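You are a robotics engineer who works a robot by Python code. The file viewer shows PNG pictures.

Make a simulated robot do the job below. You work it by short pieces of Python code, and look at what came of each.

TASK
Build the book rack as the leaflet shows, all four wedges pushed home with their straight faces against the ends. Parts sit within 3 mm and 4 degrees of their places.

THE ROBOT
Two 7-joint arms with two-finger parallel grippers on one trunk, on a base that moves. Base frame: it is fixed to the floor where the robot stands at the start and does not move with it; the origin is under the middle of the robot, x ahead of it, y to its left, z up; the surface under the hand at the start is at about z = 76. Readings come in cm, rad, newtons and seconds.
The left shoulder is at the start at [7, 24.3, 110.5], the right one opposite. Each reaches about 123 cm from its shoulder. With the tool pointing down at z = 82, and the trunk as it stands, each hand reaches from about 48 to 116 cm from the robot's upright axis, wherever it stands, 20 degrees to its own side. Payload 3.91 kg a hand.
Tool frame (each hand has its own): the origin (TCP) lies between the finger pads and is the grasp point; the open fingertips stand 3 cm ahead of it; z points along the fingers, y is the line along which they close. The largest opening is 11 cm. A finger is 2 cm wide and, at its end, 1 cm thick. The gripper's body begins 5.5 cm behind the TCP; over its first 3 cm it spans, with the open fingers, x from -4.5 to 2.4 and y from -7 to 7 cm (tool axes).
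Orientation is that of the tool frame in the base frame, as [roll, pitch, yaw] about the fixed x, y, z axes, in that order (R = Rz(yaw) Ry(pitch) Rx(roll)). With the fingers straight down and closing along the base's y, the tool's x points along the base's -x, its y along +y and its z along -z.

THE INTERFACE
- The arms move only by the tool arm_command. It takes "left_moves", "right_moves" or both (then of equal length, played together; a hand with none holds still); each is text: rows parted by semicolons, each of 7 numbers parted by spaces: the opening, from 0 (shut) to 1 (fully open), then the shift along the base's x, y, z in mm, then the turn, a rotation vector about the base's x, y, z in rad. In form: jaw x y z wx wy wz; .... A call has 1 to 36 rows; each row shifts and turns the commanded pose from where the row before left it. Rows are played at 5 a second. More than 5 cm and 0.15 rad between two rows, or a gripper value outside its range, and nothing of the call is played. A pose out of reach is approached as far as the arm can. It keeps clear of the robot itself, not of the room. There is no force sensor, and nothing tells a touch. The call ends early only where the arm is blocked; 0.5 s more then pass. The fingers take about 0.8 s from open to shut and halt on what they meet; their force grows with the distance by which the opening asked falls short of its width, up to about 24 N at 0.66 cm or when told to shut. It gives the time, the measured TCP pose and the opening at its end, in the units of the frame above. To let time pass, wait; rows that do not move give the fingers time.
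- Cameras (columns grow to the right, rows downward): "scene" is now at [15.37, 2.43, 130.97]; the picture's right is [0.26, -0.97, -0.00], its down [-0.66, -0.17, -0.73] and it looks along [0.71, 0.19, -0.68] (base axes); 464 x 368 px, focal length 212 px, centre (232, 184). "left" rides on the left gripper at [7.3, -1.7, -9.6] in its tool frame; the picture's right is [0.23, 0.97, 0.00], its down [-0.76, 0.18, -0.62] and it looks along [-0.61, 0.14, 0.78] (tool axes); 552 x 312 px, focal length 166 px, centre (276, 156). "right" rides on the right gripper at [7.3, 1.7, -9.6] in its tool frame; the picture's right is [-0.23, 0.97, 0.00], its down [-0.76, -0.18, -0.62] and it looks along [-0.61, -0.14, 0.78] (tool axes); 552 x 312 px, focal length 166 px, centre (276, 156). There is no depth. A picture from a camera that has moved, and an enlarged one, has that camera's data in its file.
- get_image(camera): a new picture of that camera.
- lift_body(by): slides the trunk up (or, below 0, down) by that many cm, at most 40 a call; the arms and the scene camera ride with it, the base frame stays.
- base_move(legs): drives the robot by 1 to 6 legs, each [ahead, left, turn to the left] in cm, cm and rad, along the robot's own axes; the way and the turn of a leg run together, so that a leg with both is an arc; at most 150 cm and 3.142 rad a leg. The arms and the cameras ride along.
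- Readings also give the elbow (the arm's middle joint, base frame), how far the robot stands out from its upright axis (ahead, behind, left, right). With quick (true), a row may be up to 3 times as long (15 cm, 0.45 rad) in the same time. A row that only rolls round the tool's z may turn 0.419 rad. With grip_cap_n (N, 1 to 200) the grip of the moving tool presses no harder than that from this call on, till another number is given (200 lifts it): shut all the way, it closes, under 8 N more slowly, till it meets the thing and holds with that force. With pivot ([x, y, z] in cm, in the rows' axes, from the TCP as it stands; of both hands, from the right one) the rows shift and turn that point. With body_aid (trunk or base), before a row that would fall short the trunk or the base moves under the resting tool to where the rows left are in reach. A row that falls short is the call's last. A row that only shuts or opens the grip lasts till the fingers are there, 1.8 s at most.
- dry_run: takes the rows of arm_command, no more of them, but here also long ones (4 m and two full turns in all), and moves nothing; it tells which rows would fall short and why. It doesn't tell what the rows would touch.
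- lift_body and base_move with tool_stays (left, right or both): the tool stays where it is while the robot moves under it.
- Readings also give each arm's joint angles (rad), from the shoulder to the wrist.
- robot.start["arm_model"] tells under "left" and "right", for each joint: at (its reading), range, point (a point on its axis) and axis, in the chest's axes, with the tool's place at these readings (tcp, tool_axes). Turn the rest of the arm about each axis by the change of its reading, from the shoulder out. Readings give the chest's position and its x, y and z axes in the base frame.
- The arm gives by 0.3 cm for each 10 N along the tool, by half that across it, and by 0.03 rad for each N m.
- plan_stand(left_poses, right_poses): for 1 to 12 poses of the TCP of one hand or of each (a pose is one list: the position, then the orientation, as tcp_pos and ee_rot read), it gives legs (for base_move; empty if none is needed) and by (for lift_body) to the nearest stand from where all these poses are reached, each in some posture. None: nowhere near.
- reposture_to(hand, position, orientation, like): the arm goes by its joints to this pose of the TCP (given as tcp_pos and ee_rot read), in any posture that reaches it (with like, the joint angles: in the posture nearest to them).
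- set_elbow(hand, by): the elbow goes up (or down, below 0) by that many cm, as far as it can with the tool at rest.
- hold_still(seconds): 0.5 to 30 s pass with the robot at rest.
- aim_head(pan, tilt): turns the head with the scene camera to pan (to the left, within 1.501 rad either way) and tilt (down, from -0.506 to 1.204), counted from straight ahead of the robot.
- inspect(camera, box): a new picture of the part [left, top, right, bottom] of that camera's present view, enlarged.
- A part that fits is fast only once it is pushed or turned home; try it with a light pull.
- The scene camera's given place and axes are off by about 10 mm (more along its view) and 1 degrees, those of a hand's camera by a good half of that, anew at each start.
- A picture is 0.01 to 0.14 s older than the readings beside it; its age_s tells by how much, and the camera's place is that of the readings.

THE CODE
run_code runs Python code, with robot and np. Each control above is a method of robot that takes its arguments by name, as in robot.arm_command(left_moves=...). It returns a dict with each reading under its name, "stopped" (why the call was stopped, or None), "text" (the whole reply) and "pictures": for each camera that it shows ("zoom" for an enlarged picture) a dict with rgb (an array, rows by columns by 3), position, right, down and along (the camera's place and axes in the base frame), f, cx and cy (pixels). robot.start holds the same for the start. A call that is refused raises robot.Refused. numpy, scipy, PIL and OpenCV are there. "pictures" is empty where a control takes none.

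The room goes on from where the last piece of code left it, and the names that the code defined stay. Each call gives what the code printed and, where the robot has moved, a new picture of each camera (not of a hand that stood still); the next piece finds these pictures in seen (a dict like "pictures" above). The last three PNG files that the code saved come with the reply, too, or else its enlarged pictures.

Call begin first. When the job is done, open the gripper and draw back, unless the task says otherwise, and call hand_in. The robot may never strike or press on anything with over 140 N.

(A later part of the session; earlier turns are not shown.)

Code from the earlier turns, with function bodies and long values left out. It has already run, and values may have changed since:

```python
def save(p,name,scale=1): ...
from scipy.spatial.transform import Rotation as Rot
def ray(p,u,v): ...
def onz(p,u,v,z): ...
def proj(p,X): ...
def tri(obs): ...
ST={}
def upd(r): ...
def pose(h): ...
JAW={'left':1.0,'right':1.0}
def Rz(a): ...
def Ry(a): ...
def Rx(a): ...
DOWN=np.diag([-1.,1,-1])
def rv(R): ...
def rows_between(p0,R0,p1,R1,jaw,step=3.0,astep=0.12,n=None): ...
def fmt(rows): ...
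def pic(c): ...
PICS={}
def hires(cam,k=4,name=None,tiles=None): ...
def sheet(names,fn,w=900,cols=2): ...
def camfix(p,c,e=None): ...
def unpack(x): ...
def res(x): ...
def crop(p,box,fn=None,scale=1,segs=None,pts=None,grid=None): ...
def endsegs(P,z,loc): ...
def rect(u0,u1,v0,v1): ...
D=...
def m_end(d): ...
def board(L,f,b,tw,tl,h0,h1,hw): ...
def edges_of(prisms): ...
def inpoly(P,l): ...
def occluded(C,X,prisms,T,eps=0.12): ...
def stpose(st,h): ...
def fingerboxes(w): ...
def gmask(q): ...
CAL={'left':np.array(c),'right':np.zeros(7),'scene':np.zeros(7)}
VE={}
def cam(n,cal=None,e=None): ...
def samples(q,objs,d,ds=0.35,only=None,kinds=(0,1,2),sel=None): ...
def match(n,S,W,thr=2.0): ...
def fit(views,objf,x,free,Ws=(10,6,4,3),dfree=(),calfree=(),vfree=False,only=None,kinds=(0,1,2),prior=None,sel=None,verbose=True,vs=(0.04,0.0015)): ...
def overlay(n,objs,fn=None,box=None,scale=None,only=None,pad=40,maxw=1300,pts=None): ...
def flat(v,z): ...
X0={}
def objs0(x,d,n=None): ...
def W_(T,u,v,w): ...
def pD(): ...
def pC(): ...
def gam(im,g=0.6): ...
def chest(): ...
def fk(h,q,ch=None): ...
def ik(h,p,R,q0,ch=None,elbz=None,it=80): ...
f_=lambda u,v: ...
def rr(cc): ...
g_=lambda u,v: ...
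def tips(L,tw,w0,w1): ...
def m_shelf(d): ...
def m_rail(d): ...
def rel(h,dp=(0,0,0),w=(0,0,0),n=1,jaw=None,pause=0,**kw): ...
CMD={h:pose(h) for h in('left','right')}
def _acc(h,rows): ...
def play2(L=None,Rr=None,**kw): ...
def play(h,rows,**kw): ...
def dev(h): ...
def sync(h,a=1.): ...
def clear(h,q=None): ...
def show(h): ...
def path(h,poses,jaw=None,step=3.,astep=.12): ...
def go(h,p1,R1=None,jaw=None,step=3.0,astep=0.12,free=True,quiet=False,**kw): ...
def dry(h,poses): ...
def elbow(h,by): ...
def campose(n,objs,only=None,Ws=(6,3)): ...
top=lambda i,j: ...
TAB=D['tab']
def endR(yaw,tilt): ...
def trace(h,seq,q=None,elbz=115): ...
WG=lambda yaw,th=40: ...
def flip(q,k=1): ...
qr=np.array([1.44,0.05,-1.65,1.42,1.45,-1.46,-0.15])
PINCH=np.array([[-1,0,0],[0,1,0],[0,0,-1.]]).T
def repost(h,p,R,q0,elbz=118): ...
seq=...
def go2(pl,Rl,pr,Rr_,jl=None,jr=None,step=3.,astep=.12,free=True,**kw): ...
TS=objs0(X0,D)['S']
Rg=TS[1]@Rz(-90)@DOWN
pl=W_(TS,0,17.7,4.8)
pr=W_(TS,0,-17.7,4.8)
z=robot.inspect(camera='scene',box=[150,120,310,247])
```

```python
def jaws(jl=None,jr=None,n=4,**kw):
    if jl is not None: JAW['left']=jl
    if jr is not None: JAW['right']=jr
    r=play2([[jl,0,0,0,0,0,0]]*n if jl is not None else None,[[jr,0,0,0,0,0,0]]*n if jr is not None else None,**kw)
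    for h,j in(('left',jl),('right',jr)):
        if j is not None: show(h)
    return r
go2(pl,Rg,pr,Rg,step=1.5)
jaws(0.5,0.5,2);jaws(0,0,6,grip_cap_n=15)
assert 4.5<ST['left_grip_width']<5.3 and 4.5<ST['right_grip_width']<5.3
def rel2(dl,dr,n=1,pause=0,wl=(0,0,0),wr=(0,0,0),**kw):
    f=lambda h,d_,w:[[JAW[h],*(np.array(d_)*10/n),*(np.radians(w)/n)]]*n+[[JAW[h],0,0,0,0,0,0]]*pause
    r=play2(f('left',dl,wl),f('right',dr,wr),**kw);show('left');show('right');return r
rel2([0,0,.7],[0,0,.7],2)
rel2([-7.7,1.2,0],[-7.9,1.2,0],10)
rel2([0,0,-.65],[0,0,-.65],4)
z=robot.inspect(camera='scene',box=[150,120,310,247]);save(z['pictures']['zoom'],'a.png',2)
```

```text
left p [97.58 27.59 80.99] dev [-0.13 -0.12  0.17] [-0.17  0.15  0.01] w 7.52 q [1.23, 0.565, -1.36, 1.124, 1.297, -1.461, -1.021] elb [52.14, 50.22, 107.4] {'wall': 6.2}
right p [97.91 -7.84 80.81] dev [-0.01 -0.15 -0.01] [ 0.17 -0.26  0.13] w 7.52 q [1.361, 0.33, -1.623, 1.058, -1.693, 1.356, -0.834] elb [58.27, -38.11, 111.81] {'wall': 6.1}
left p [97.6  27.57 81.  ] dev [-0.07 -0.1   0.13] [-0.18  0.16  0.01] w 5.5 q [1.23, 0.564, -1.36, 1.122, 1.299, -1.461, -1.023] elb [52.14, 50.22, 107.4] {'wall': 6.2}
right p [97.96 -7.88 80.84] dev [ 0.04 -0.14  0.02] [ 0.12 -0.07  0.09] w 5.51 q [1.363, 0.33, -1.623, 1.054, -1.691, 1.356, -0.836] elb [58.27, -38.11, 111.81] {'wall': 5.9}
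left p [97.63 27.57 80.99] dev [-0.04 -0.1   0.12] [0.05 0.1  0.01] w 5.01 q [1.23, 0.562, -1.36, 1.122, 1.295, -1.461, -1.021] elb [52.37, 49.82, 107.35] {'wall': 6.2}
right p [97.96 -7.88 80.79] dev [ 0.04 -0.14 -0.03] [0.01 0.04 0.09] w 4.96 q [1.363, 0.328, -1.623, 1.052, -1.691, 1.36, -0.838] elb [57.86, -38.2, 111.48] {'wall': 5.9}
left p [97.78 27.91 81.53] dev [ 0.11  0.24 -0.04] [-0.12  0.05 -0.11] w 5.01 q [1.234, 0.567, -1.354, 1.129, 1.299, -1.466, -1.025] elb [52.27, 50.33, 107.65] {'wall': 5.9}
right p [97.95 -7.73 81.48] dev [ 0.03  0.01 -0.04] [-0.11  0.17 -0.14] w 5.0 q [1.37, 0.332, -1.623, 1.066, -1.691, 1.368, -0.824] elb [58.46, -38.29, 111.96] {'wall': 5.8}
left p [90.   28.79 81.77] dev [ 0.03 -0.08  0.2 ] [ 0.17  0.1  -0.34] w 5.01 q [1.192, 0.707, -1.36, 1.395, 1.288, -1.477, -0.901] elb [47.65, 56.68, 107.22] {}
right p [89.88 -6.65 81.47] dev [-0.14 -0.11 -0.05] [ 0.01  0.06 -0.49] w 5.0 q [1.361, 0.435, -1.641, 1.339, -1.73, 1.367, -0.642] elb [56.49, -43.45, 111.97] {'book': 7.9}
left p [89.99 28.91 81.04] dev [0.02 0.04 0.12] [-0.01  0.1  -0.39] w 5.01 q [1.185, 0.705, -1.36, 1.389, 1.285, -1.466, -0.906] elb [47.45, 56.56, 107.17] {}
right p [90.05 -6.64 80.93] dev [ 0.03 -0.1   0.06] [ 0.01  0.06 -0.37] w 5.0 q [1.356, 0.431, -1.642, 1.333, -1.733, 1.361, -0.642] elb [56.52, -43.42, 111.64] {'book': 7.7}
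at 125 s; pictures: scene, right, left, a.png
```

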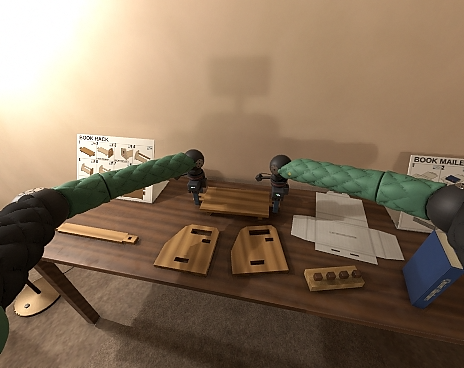

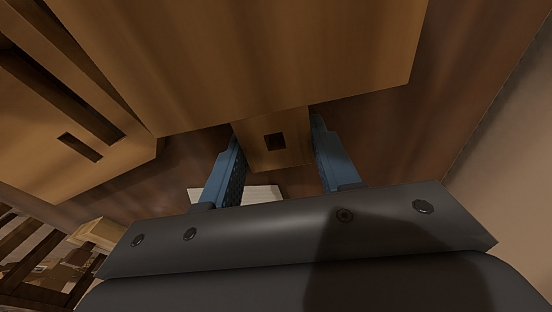

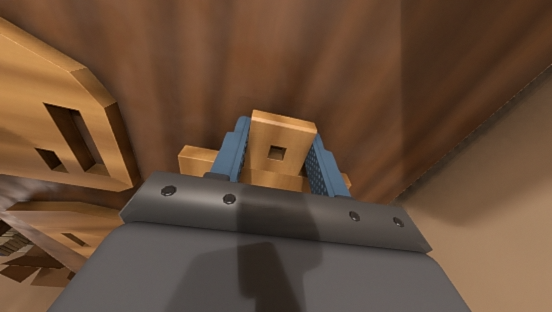

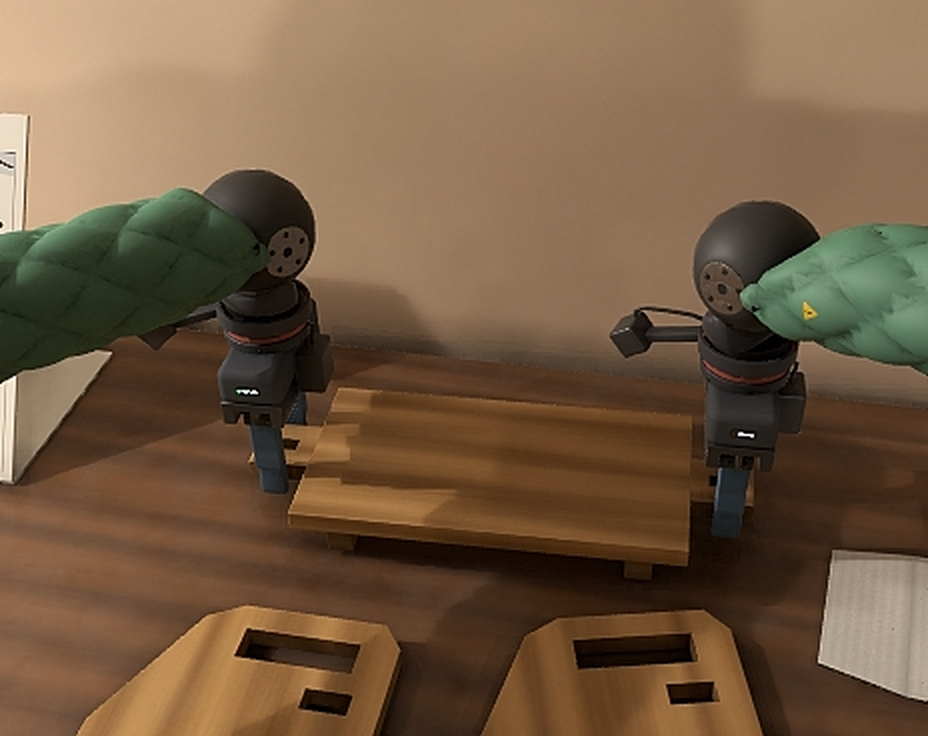

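```python
rel2([0,0,-.1],[0,0,-.1],1)
jaws(0.68,0.68,4)
rel2([0,0,10],[0,0,10],5)
upd(robot.hold_still(seconds=0.5))
hires('left',4,'L12');hires('right',4,'R12');hires('scene',4,'S5',tiles=lambda i,j:i in(1,2) and j in(1,2))
X0['S']=np.array([90.0,11.1,0.0])
fit(['L12','R12','S5'],objs0,X0,['S'],Ws=(12,6,3),vfree=True,vs=(0.05,0.002))
print(X0['S'][:2],np.degrees(X0['S'][2]));
for n in['L12','R12','S5']:print(VE[n][:3],np.degrees(VE[n][3:]))
overlay('L12',objs0(X0,D),'a.png',only=['S']);
```

```text
left p [89.99 28.91 81.04] dev [0.02 0.04 0.22] [ 0.11  0.1  -0.39] w 5.01 q [1.185, 0.705, -1.36, 1.388, 1.285, -1.468, -0.904] elb [47.67, 56.24, 107.15] {}
right p [90.07 -6.64 80.91] dev [ 0.05 -0.1   0.14] [ 0.06  0.06 -0.37] w 4.98 q [1.356, 0.431, -1.642, 1.332, -1.733, 1.361, -0.646] elb [56.52, -43.42, 111.64] {'book': 7.8}
left p [90.04 28.78 80.84] dev [ 0.07 -0.09  0.02] [-0.01  0.1   0.24] w 7.5 q [1.182, 0.703, -1.36, 1.384, 1.285, -1.466, -0.897] elb [47.64, 56.3, 106.66] {}
right p [89.95 -6.48 80.76] dev [-0.07  0.06 -0.01] [0.06 0.17 0.09] w 7.49 q [1.354, 0.429, -1.642, 1.328, -1.733, 1.361, -0.656] elb [56.64, -43.49, 111.31] {'book': 7.6}
left p [90.07 28.91 90.75] dev [ 0.1   0.04 -0.07] [-0.01  0.1   0.24] w 7.5 q [1.272, 0.733, -1.325, 1.452, 1.34, -1.58, -0.871] elb [48.08, 57.62, 111.02] {}
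right p [89.92 -6.68 90.84] dev [-0.1  -0.14  0.07] [0.06 0.17 0.09] w 7.49 q [1.445, 0.461, -1.599, 1.4, -1.676, 1.463, -0.634] elb [56.63, -44.79, 116.12] {}
{'L12/E1': (298, 0.25), 'L12/E2': (74, 0.18), 'L12/S': (161, 0.37), 'R12/E2': (295, 0.2), 'R12/S': (111, 0.26), 'S5/E1': (374, 0.1), 'S5/E2': (378, 0.12), 'S5/S': (328, 0.18), 'S5/R': (278, 0.44)}
[90.05 11.26] 0.0301877928509495
[-0.04 -0.01 -0.08] [-0.04 -0.05  0.05]
[ 0.   -0.02 -0.02] [ 0.1  -0.03 -0.  ]
[ 0.    0.01 -0.01] [-0.01  0.01 -0.01]
at 129 s; pictures: scene, right, left, a.png
```

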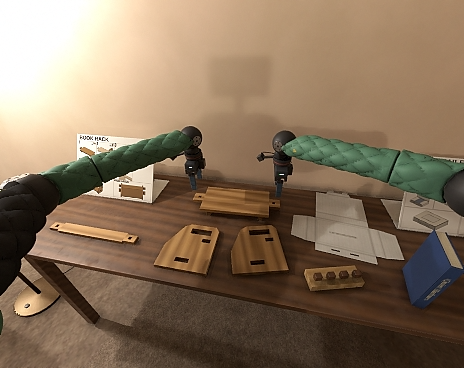

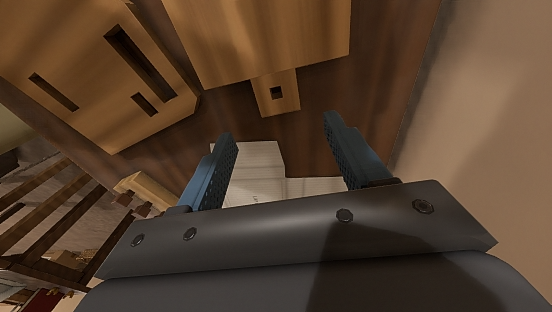

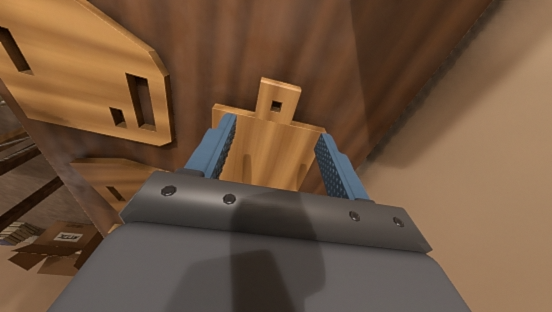

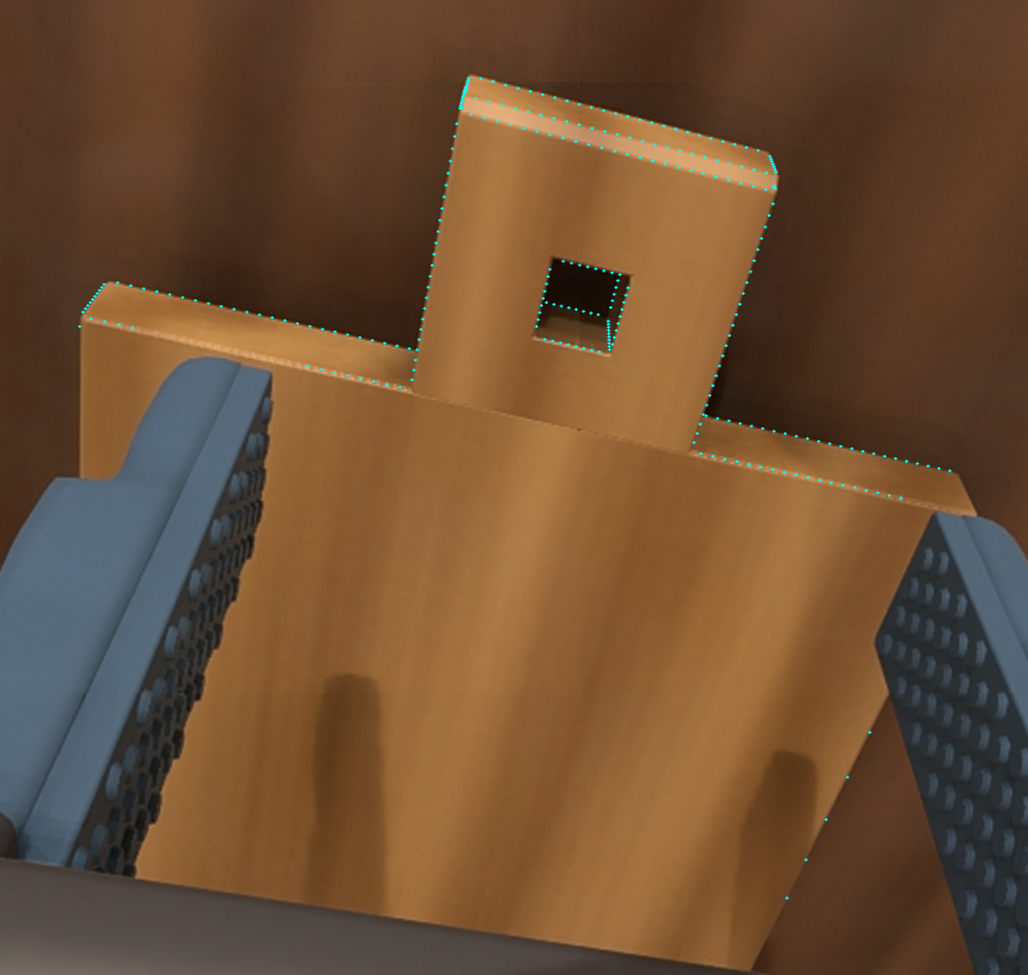

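```python
go2([68,52,104],None,[68,-8,106],None,jl=1,jr=0.45)
r=upd(robot.lift_body(by=8))
for h in('left','right'): CMD[h]=pose(h)
repost('right',[68,-8,114],Rz(88)@DOWN,[1.45,0.7,-1.4,2.0,1.5,-1.7,-0.6],elbz=124)
PINCH=np.array([[1,0,0],[0,-1,0],[0,0,-1.]]).T
seq=[([74,25,90],endR(-92.5,0)@PINCH),([74,25,79.2],endR(-92.5,0)@PINCH),([73,25,91],endR(-92.5,45)@PINCH),([70,26,95],endR(-85,70)@PINCH),([68,27,95.5],endR(-70,90)@PINCH),([68,30,96.5],endR(-45,90)@PINCH),([68,32,96.5],endR(-25,90)@PINCH),([70,32,96.5],endR(0,90)@PINCH),([91,32,95.5],endR(0,90)@PINCH),([91,25,95.5],endR(0,90)@PINCH)]
trace('right',seq,elbz=120);dry('right',seq)
# fingertip check in the tool frame
q=cam('L12');t_,R_=stpose(q['st'],'left')
S=samples(q,objs0(X0,D),D,ds=0.15,only=['S']);uv=np.vstack([s_['uv'] for s_ in S]);b0=(uv.min(0)-40).astype(int);b1=(uv.max(0)+40).astype(int);sc=975/(b1[1]-b0[1])
for a in[(272,372),(934,514),(876,642)]:
    o,d_=ray(q,*(np.array(a)/sc+b0));o=R_.T@(o-t_);d_=R_.T@d_;print(o+d_*(3-o[2])/d_[2])
```

```text
left p [ 67.97  52.05 104.03] dev [-0.03  0.05  0.03] [-0.01  0.22  0.24] w 11.0 q [1.304, 1.325, -1.234, 1.915, 1.532, -1.662, -0.984] elb [23.15, 75.69, 119.16] {}
right p [ 68.02  -7.84 106.06] dev [0.02 0.16 0.06] [ 0.01 -0.24  0.2 ] w 4.98 q [1.585, 0.688, -1.522, 2.014, -1.548, 1.609, -0.251] elb [51.06, -55.89, 123.36] {}
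ik [ 1.4   0.66 -1.32  1.99  1.51 -1.76 -0.23] 1.615692466246933e-08
None
right p [ 67.96  -8.01 114.02] dev [-0.04 -0.01  0.02] [-0.01 -0.26 -0.25] w 4.98 q [1.4, 0.667, -1.302, 2.014, 1.506, -1.768, -0.209] elb [51.08, -54.88, 123.56] {}
[74 25 90] [ 1.39  0.03 -1.74  1.36  1.43 -1.36 -0.17] 0.0 [ 60.22 -21.83 120.  ] {}
[74.  25.  79.2] [ 1.41 -0.05 -2.    1.24  1.55 -1.12 -0.19] 0.0 [ 59.9  -17.78 120.  ] {}
[73 25 91] [ 1.4   0.03 -1.88  1.63  0.59 -1.45  0.31] 0.0 [ 60.22 -21.97 120.  ] {}
[70 26 95] [ 1.41  0.01 -1.97  1.76  0.13 -1.59  0.39] 0.0 [ 60.19 -21.36 120.  ] {}
[68.  27.  95.5] [ 1.41  0.02 -2.12  1.79 -0.32 -1.54  0.49] 0.0 [ 60.22 -21.95 120.  ] {}
[68.  30.  96.5] [ 1.41  0.12 -2.08  1.79 -0.58 -1.06  0.54] 0.0 [ 60.16 -27.26 120.  ] {}
[68.  32.  96.5] [ 1.41  0.16 -2.05  1.71 -0.93 -0.69  0.8 ] 0.0 [ 59.98 -29.4  120.  ] {}
[70.  32.  96.5] [ 1.41  0.17 -2.02  1.52 -2.04 -0.5   1.85] 0.0 [ 59.91 -30.01 120.  ] {}
[91.  32.  95.5] [ 1.42 -0.06 -2.17  0.83 -2.3  -0.86  2.4 ] 0.0 [ 59.87 -17.58 120.  ] {}
[91.  25.  95.5] [ 1.41  0.08 -2.09  0.96 -2.41 -0.85  2.41] 0.0 [ 60.25 -24.95 120.  ] {}
every row is in reach
[ 0.86 -3.85  3.  ]
[0.82 3.87 3.  ]
[-1.09  3.89  3.  ]
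at 141 s; pictures: scene, right, left
```

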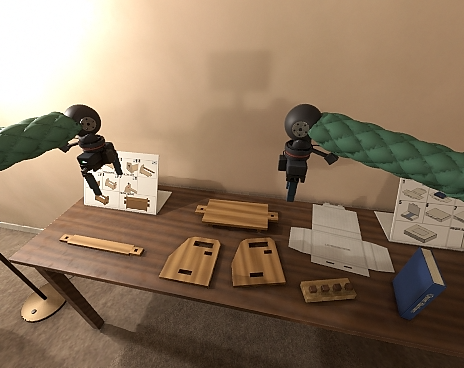

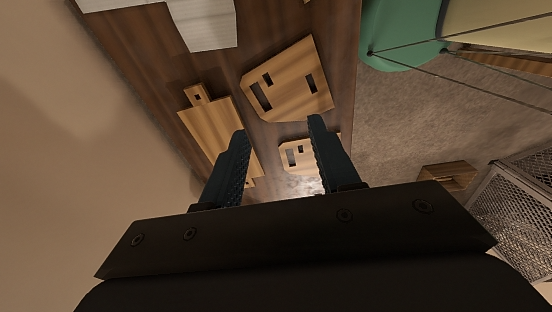

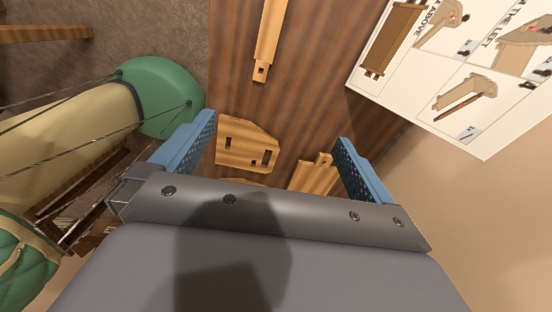

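```python
TE=objs0(X0,D)['E1'];Rp=TE[1]@PINCH
pp=W_(TE,1.0,19.45,0);pp[2]=79.15
go('right',pp+[0,0,14],Rp,jaw=3.4/11)
go('right',pp+[0,0,3],Rp,step=2)
upd(robot.hold_still(seconds=0.5))
hires('right',4,'R13');q=campose('R13',objs0(X0,D),only=['E1','S','E2'])
print(VE['R13'][:3],np.degrees(VE['R13'][3:]))
def toolpose(n):
    p=PICS[n];q=cam(n);q0=camfix(p,CAL[p['cam']]);t,R=stpose(p['st'],p['cam'])
    B=lambda q:np.c_[q['right'],q['down'],q['along']]
    dR=B(q)@B(q0).T
    return q['position']+dR@(t-q0['position']),dR@R
t_,R_=toolpose('R13');print(TE[1].T@(t_-TE[0]),np.degrees(rv(R_@Rp.T)))
overlay('R13',objs0(X0,D),'a.png',only=['E1']);
```

```text
right p [74.1  24.77 93.23] dev [0.19 0.05 0.08] [-0.23  0.04  0.23] w 3.38 q [1.248, 0.059, -1.487, 1.426, 1.234, -1.58, -0.182] elb [58.48, -23.8, 113.78] {}
right p [73.82 24.8  82.05] dev [-0.09  0.08 -0.1 ] [-0.11  0.04  0.34] w 3.38 q [1.148, 0.037, -1.553, 1.323, 1.15, -1.466, -0.227] elb [56.45, -22.56, 108.53] {}
[-0.04 -0.03  0.09] [-0.04 -0.05  0.04]
[ 0.9  19.44  5.18] [-0.07  0.02  0.28]
at 147 s; pictures: scene, right, a.png
```

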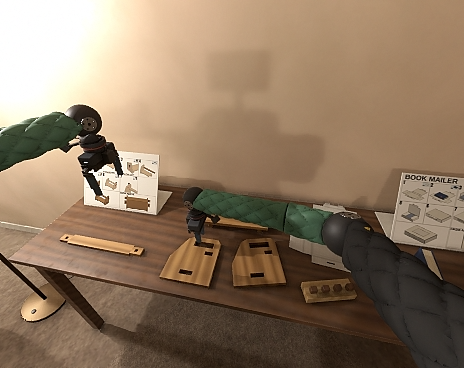

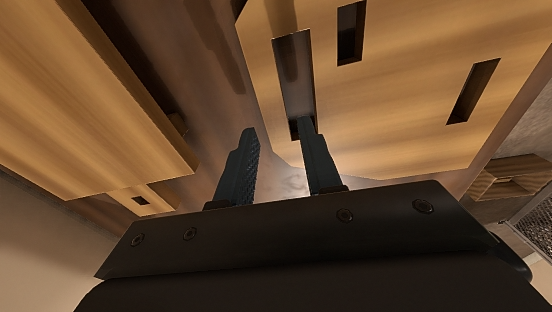

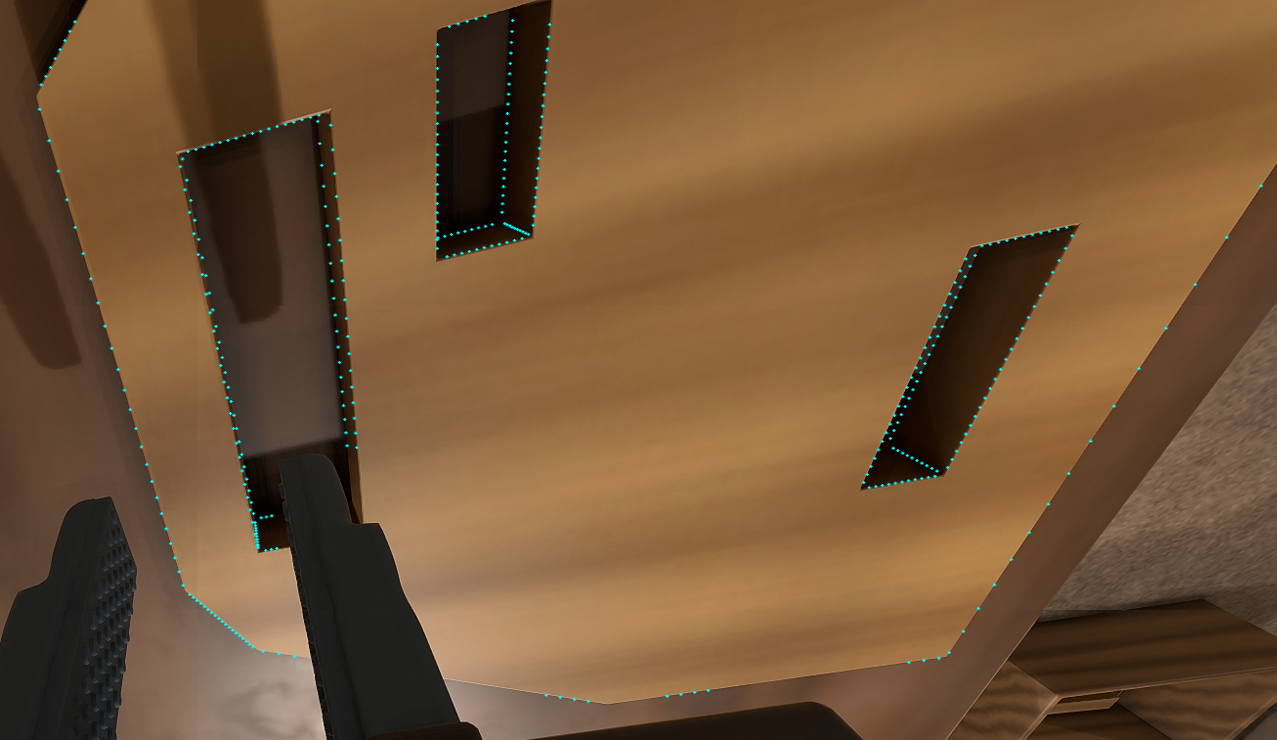

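```python
elbow('right',11)
go('right',pp+[0,0,.05],Rp,step=1)
jaws(None,0,6,grip_cap_n=200)
hires('right',4,'R14')
# end pose in the tool frame
def inhand(n,key,G,objs={},Ws=(10,6,3),sel=None):
    h=PICS[n]['cam'];VE.pop(n,None);t,R=stpose(PICS[n]['st'],h);x={'g':np.zeros(6)}
    def of(x,d,v):
        return {**objs,key:(t+R@(G[0]+G[1]@x['g'][:3]),R@G[1]@Rot.from_rotvec(x['g'][3:]).as_matrix())}
    fit([n],of,x,['g'],Ws=Ws,only=[key],sel=sel)
    print('shift (own axes)',x['g'][:3],np.degrees(x['g'][3:]))
    return (G[0]+G[1]@x['g'][:3],G[1]@Rot.from_rotvec(x['g'][3:]).as_matrix())
def relT(A,B): return (A[1].T@(B[0]-A[0]),A[1].T@B[1])
def mul(A,B): return (A[0]+A[1]@B[0],A[1]@B[1])
def inv(A): return (-A[1].T@A[0],A[1].T)
G1=inhand('R14','E1',relT(pose('right'),TE));print(G1)
def endT(x,y,yaw,tilt,lift=0.):
    # (x,y): under the pinch point; the lowest edge rests at the table + lift
    R=endR(yaw,tilt);c_=R@np.array([1,19.45,0]);low=(R@np.array([0,0,-0.79]))[2]
    return (np.array([x-c_[0],y-c_[1],TAB+lift-low]),R)
c0=W_(TE,1,19.45,0);print(c0,endT(c0[0],c0[1],-92.53,0),TE[0])
play('right',path('right',[mul(endT(c0[0],c0[1],-92.53,a,0.05),inv(G1)) for a in(2.5,5,7.5,10)]));show('right')
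hires('right',4,'R15');G=inhand('R15','E1',G1)
overlay('R15',{'E1':mul(pose('right'),G)},'a.png');
```

```text
right p [73.86 24.75 82.08] dev [-0.02  0.   -0.04] [-0.08 -0.1   0.13] w 3.38 q [1.372, 0.005, -1.873, 1.321, 1.435, -1.227, -0.159] elb [59.86, -20.87, 118.95] {}
right p [73.81 24.84 79.22] dev [-0.1   0.12  0.02] [-0.22  0.1  -0.29] w 3.38 q [1.342, -0.007, -1.892, 1.286, 1.422, -1.203, -0.164] elb [59.56, -20.34, 117.54] {}
right p [73.76 24.84 79.13] dev [-0.12  0.08 -0.08] [ 0.43  0.27 -0.14] w 2.07 q [1.34, -0.005, -1.888, 1.286, 1.422, -1.196, -0.166] elb [59.27, -20.44, 117.26] {}
{'R14/E1': (138, 0.6)}
shift (own axes) [ 0.07 -0.1   0.08] [-0.4  -0.23  0.08]
(array([-0.73, 19.39,  2.35]), array([[ 1.  , -0.01, -0.01],
       [-0.01, -1.  , -0.  ],
       [-0.01,  0.  , -1.  ]]))
[73.91 24.72 76.81] (array([54.52, 26.58, 76.81]), array([[-0.04,  1.  ,  0.  ],
       [-1.  , -0.04,  0.  ],
       [ 0.  ,  0.  ,  1.  ]])) [54.52 26.58 76.81]
right p [73.45 24.93 82.5 ] dev [ 0.02  0.04 -0.05] [ 0.01 -0.04  0.02] w 2.07 q [1.417, 0.009, -1.934, 1.419, 1.264, -1.168, 0.012] elb [60.27, -21.17, 120.79] {}
{'R15/E1': (102, 0.56)}
shift (own axes) [-0.04 -0.01  0.36] [-2.71 -1.34  0.12]
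at 152 s; pictures: scene, right, a.png
```

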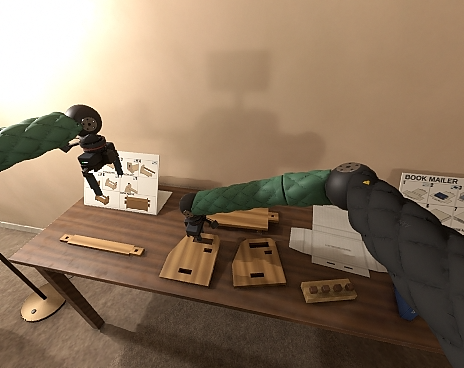

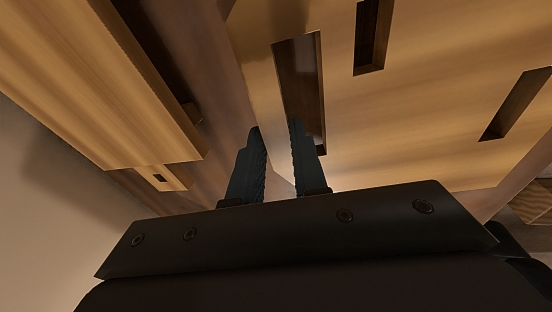

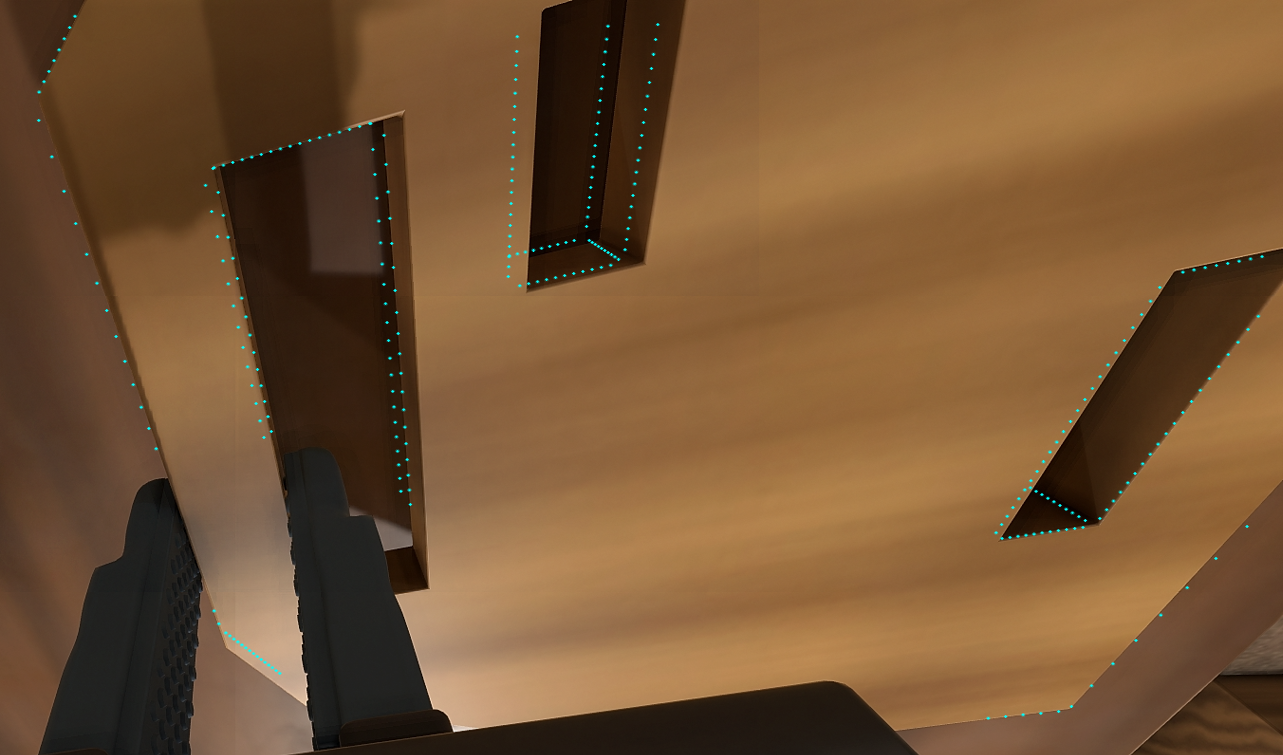

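```python
upd(robot.hold_still(seconds=0.5))
hires('right',4,'R15')
G0=(np.array([-1.0,19.45,2.35]),PINCH.T)
G=inhand('R14','E1',G0,Ws=(30,20,10,5,3));print(G[0],np.degrees(rv(G[1]@PINCH)))
overlay('R14',{'E1':mul(stpose(PICS['R14']['st'],'right'),G)},'b.png');
G=inhand('R15','E1',G0,Ws=(30,20,10,5,3));print(G[0],np.degrees(rv(G[1]@PINCH)))
overlay('R15',{'E1':mul(pose('right'),G)},'a.png');
```

```text
{'R14/E1': (180, 0.29)}
shift (own axes) [ 0.23  0.01 -0.07] [ 0.28 -0.31  0.19]
[-0.77 19.44  2.42] [ 0.28  0.31 -0.19]
{'R15/E1': (178, 0.31)}
shift (own axes) [ 0.05 -0.02  0.05] [ 0.05 -0.49 -0.06]
[-0.95 19.47  2.3 ] [0.05 0.49 0.06]
at 153 s; pictures: scene, b.png, a.png
```

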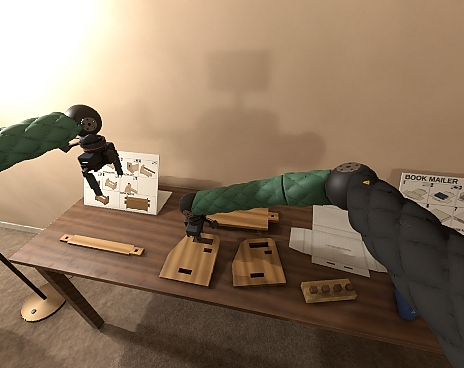

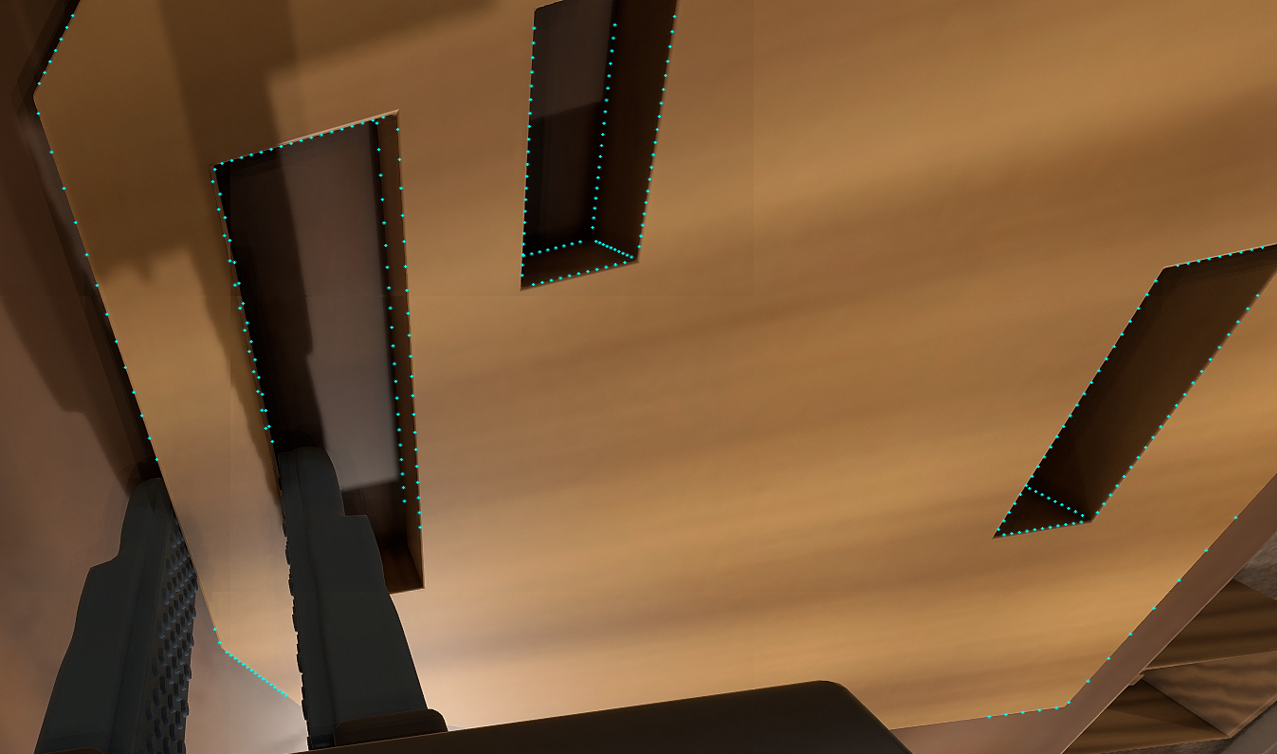

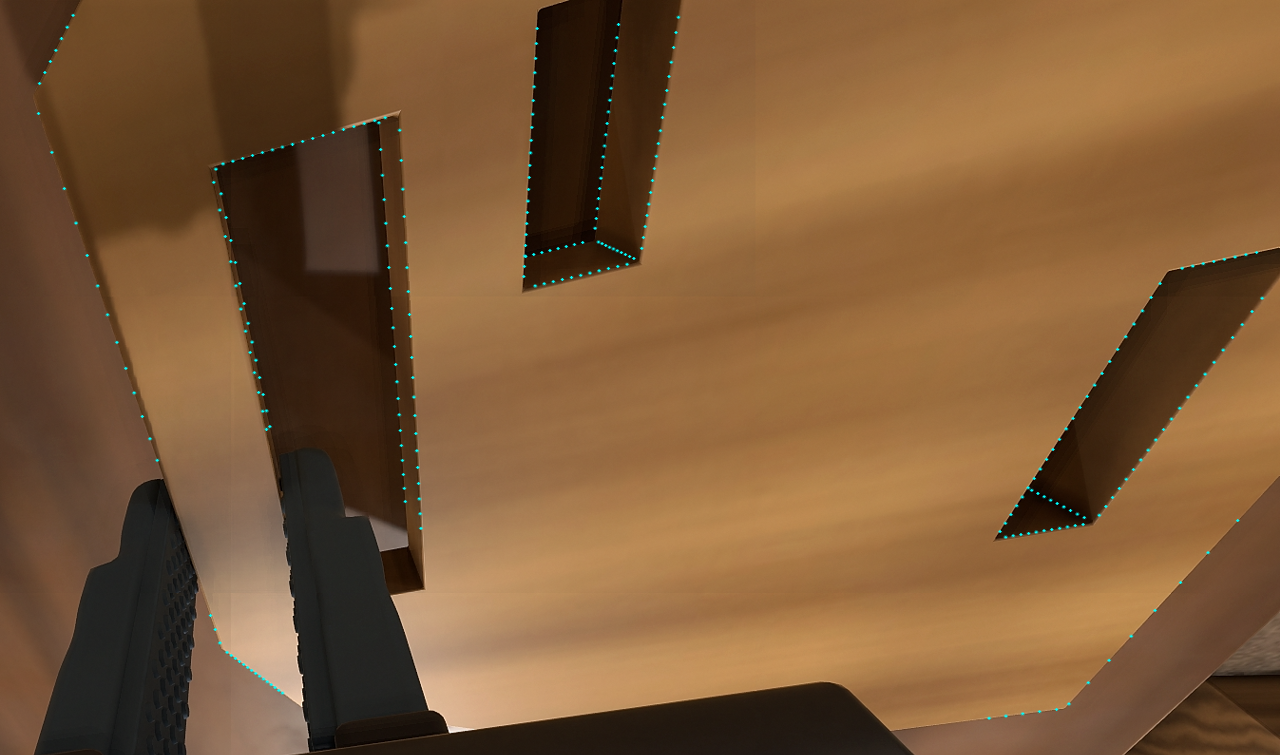

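```python
G1=G
def endpath(keys,G,h='right',da=5):
    ps=[]
    for a,b in zip(keys[:-1],keys[1:]):
        a=np.array(a,float);b=np.array(b,float);n=max(1,int(np.ceil(max(np.abs(b-a)[2:4].max()/da,np.linalg.norm((b-a)[[0,1,4]])/2))))
        ps+=[mul(endT(*(a+(b-a)*(i+1)/n)),inv(G)) for i in range(n)]
    return ps
play('right',path('right',endpath([(73.9,24.7,-92.5,10,.05),(72,25,-92.5,45,.1),(70,27,-82,70,.1)],G1,da=4)));upd(robot.hold_still(seconds=0.5));show('right')
hires('right',4,'T');G=inhand('T','E1',G1,Ws=(25,12,5,3));print(G[0],np.degrees(rv(G[1]@PINCH)))
save(robot.get_image(camera='scene')['pictures']['scene'],'a.png',2)
```

```text
right p [67.91 26.92 95.52] dev [0.03 0.17 0.05] [-0.05  0.35  0.04] w 2.08 q [1.641, -0.117, -2.204, 1.815, 0.309, -1.531, 0.675] elb [60.33, -15.07, 132.61] {}
{'T/E1': (184, 0.39)}
shift (own axes) [ 0.04 -0.1  -0.11] [-0.16 -0.27  0.09]
[-0.91 19.57  2.41] [-0.1   0.76 -0.02]
at 157 s; pictures: scene, right, a.png
```

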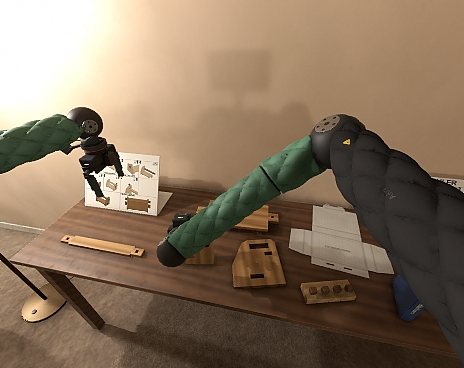

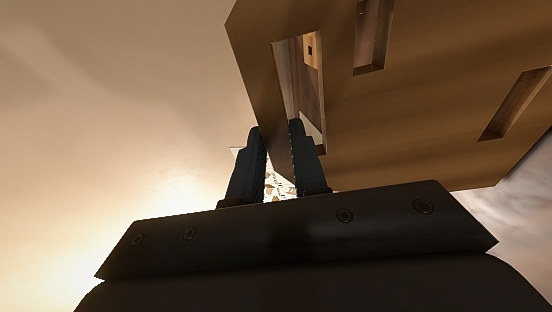

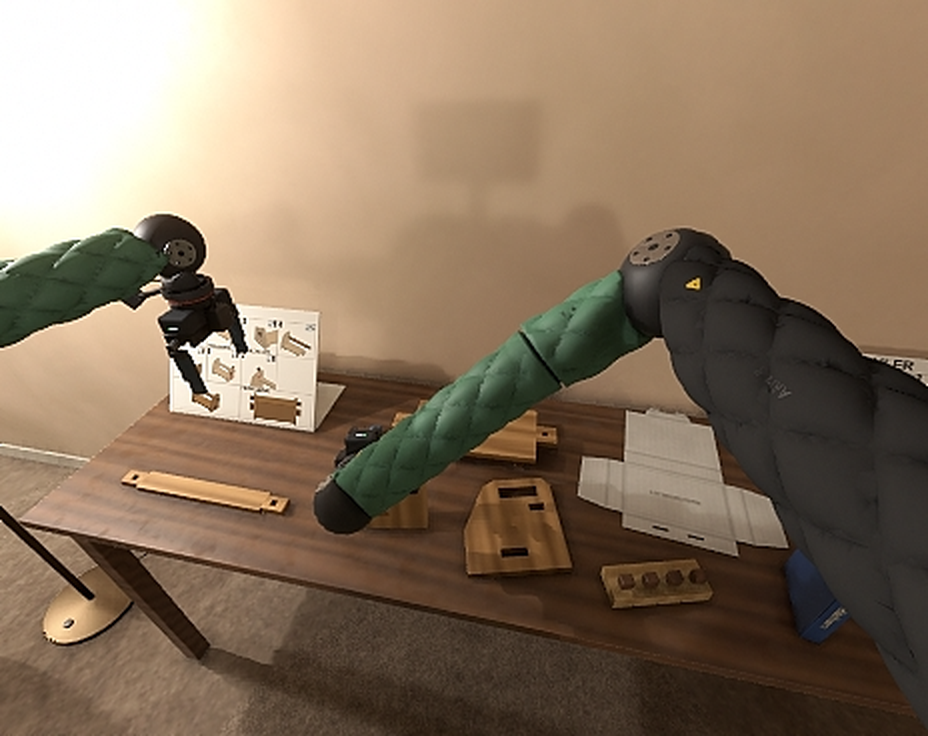

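```python
G1=G
ps=endpath([(70,27,-82,70,.1),(68,28,-68,90,.4),(68,30,-45,90,1),(68,32,-22,90,1),(68,34,0,90,1)],G1,da=3.5)
if dry('right',ps[::2]):
    play('right',path('right',ps));upd(robot.hold_still(seconds=0.5));show('right')
    hires('right',4,'T');G=inhand('T','E1',G1,Ws=(25,12,5,3));print(G[0],np.degrees(rv(G[1]@PINCH)))
save(robot.get_image(camera='scene')['pictures']['scene'],'a.png',2)
```

```text
every row is in reach
right p [67.95 31.62 96.53] dev [ 0.    0.06 -0.05] [-0.17  0.2   0.1 ] w 2.08 q [1.559, 0.101, -2.236, 1.592, -1.731, -0.674, 1.665] elb [61.32, -26.73, 128.22] {}
{'T/E1': (180, 0.22)}
shift (own axes) [ 0.   -0.02  0.25] [ 0.06  0.02 -0.01]
[-0.91 19.59  2.17] [-0.04  0.74 -0.01]
at 163 s; pictures: scene, right, a.png
```

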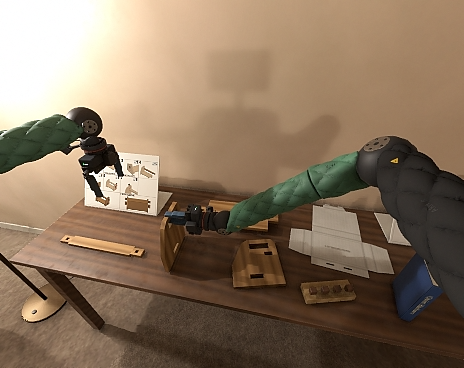

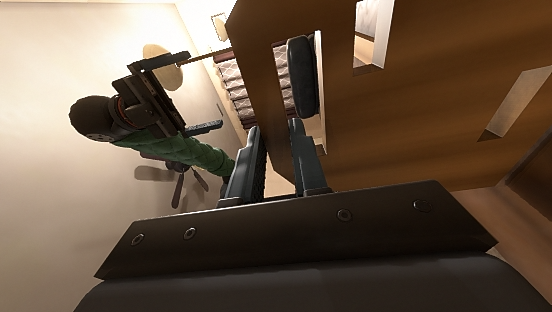

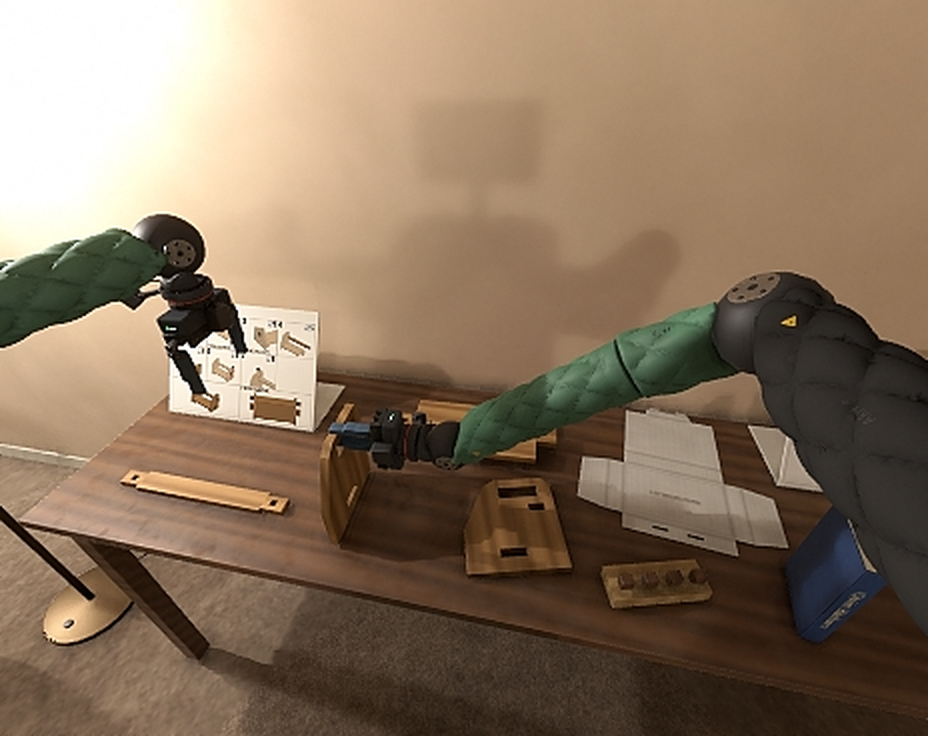

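```python
G1=G
ps=endpath([(68,34,0,90,1),(91.05,34,0,90,1),(91.05,33.2,0,90,.3)],G1)
play('right',path('right',ps));show('right')
go('left',[76,46,100],WG(-70,15),jaw=0.1)
go('left',[83,42.5,86],WG(-62,28))
def snap(tag,cams=('left','right'),k=4,hold=0.5):
    if hold: upd(robot.hold_still(seconds=hold))
    out=[]
    for c_ in cams:
        n=c_[0].upper()+tag;VE.pop(n,None)
        hires(c_,k,None if False else n,tiles=(lambda i,j:j<k*0.7) if c_!='scene' else (lambda i,j:k*.2<i+.5<k*.8 and k*.3<j+.5<k*.9));out.append(n)
    return out
vs_=snap('a',('left','right','scene'))
def pert(T,g): return (T[0]+g[:3],Rot.from_rotvec(g[3:]).as_matrix()@T[1])
def pertc(T,g,c_):
    c_=W_(T,*c_);R=Rot.from_rotvec(g[3:]).as_matrix();return (c_+R@(T[0]-c_)+g[:3],R@T[1])
CEN={'E':(0,10,0),'S':(0,0,0),'R':(0,0,0),'W':(0,0,0),'H':(0,0,0)}
OB=objs0(X0,D);OB['E1']=mul(pose('right'),G1)
def refit(views,keys,Ws=(20,10,5,3),only=None,vs=(0.06,0.003),flatk=('S',),**kw):
    x={k:np.zeros(3 if k in flatk else 6) for k in keys}
    def of(x,d,v):
        o=dict(OB)
        for k in keys: o[k]=pertc(OB[k],np.r_[x[k][:2],0,0,0,x[k][2]] if k in flatk else x[k],CEN[k[0]])
        return o
    fit(views,of,x,keys,Ws=Ws,vfree=True,vs=vs,only=only,**kw);OB.update(of(x,D,None))
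    for k in keys: print(k,'moved',x[k][:2] if k in flatk else x[k][:3],np.degrees(x[k][2:] if k in flatk else x[k][3:]))
UP=endR(0,90)
def endrep(k,side):
    T=relT(OB['S'],OB[k]);c_=W_(T,0,3.6,side*0.8)
    print(k,'slot centre at inner face: du %.3f  gap to shoulder %.3f dz %.3f'%(c_[0],side*c_[1]-15,c_[2]-3.6),'rot',np.degrees(rv(T[1]@UP.T)))
    return T
refit(vs_,['E1','S']);endrep('E1',1)
overlay('La',OB,'a.png',only=['E1','S']);overlay('Ra',OB,'b.png',only=['E1','S']);
```

```text
right p [91.17 30.97 95.83] dev [ 0.18 -0.06 -0.08] [-0.    0.22  0.12] w 2.08 q [1.457, -0.047, -2.232, 0.892, -2.22, -0.887, 2.351] elb [60.38, -18.7, 122.82] {}
left p [ 76.01  45.95 100.01] dev [ 0.01 -0.05  0.01] [ 0.33 -0.09 -0.23] w 6.34 q [1.122, 1.187, -1.211, 1.772, 1.548, -1.337, -0.689] elb [28.88, 73.06, 121.31] {}
left p [82.85 42.52 85.98] dev [-0.15  0.02 -0.02] [-0.   -0.15  0.1 ] w 1.07 q [0.948, 1.042, -1.197, 1.55, 1.583, -0.991, -0.726] elb [32.45, 69.15, 114.17] {'leafL': 3.7}
{'La/E1': (66, 0.2), 'La/E2': (266, 0.3), 'La/S': (46, 0.31), 'Ra/E1': (137, 0.23), 'Ra/S': (31, 0.64), 'Sa/E1': (213, 0.16), 'Sa/E2': (379, 0.15), 'Sa/S': (306, 0.29), 'Sa/R': (278, 0.37)}
E1 moved [-0.03  0.06  0.12] [-0.09 -0.04 -0.13]
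S moved [-0.   -0.04] [0.01]
E1 slot centre at inner face: du 0.110  gap to shoulder 6.367 dz 0.406 rot [-0.09  0.18 -0.04]
at 171 s; pictures: scene, right, left, a.png, b.png
```

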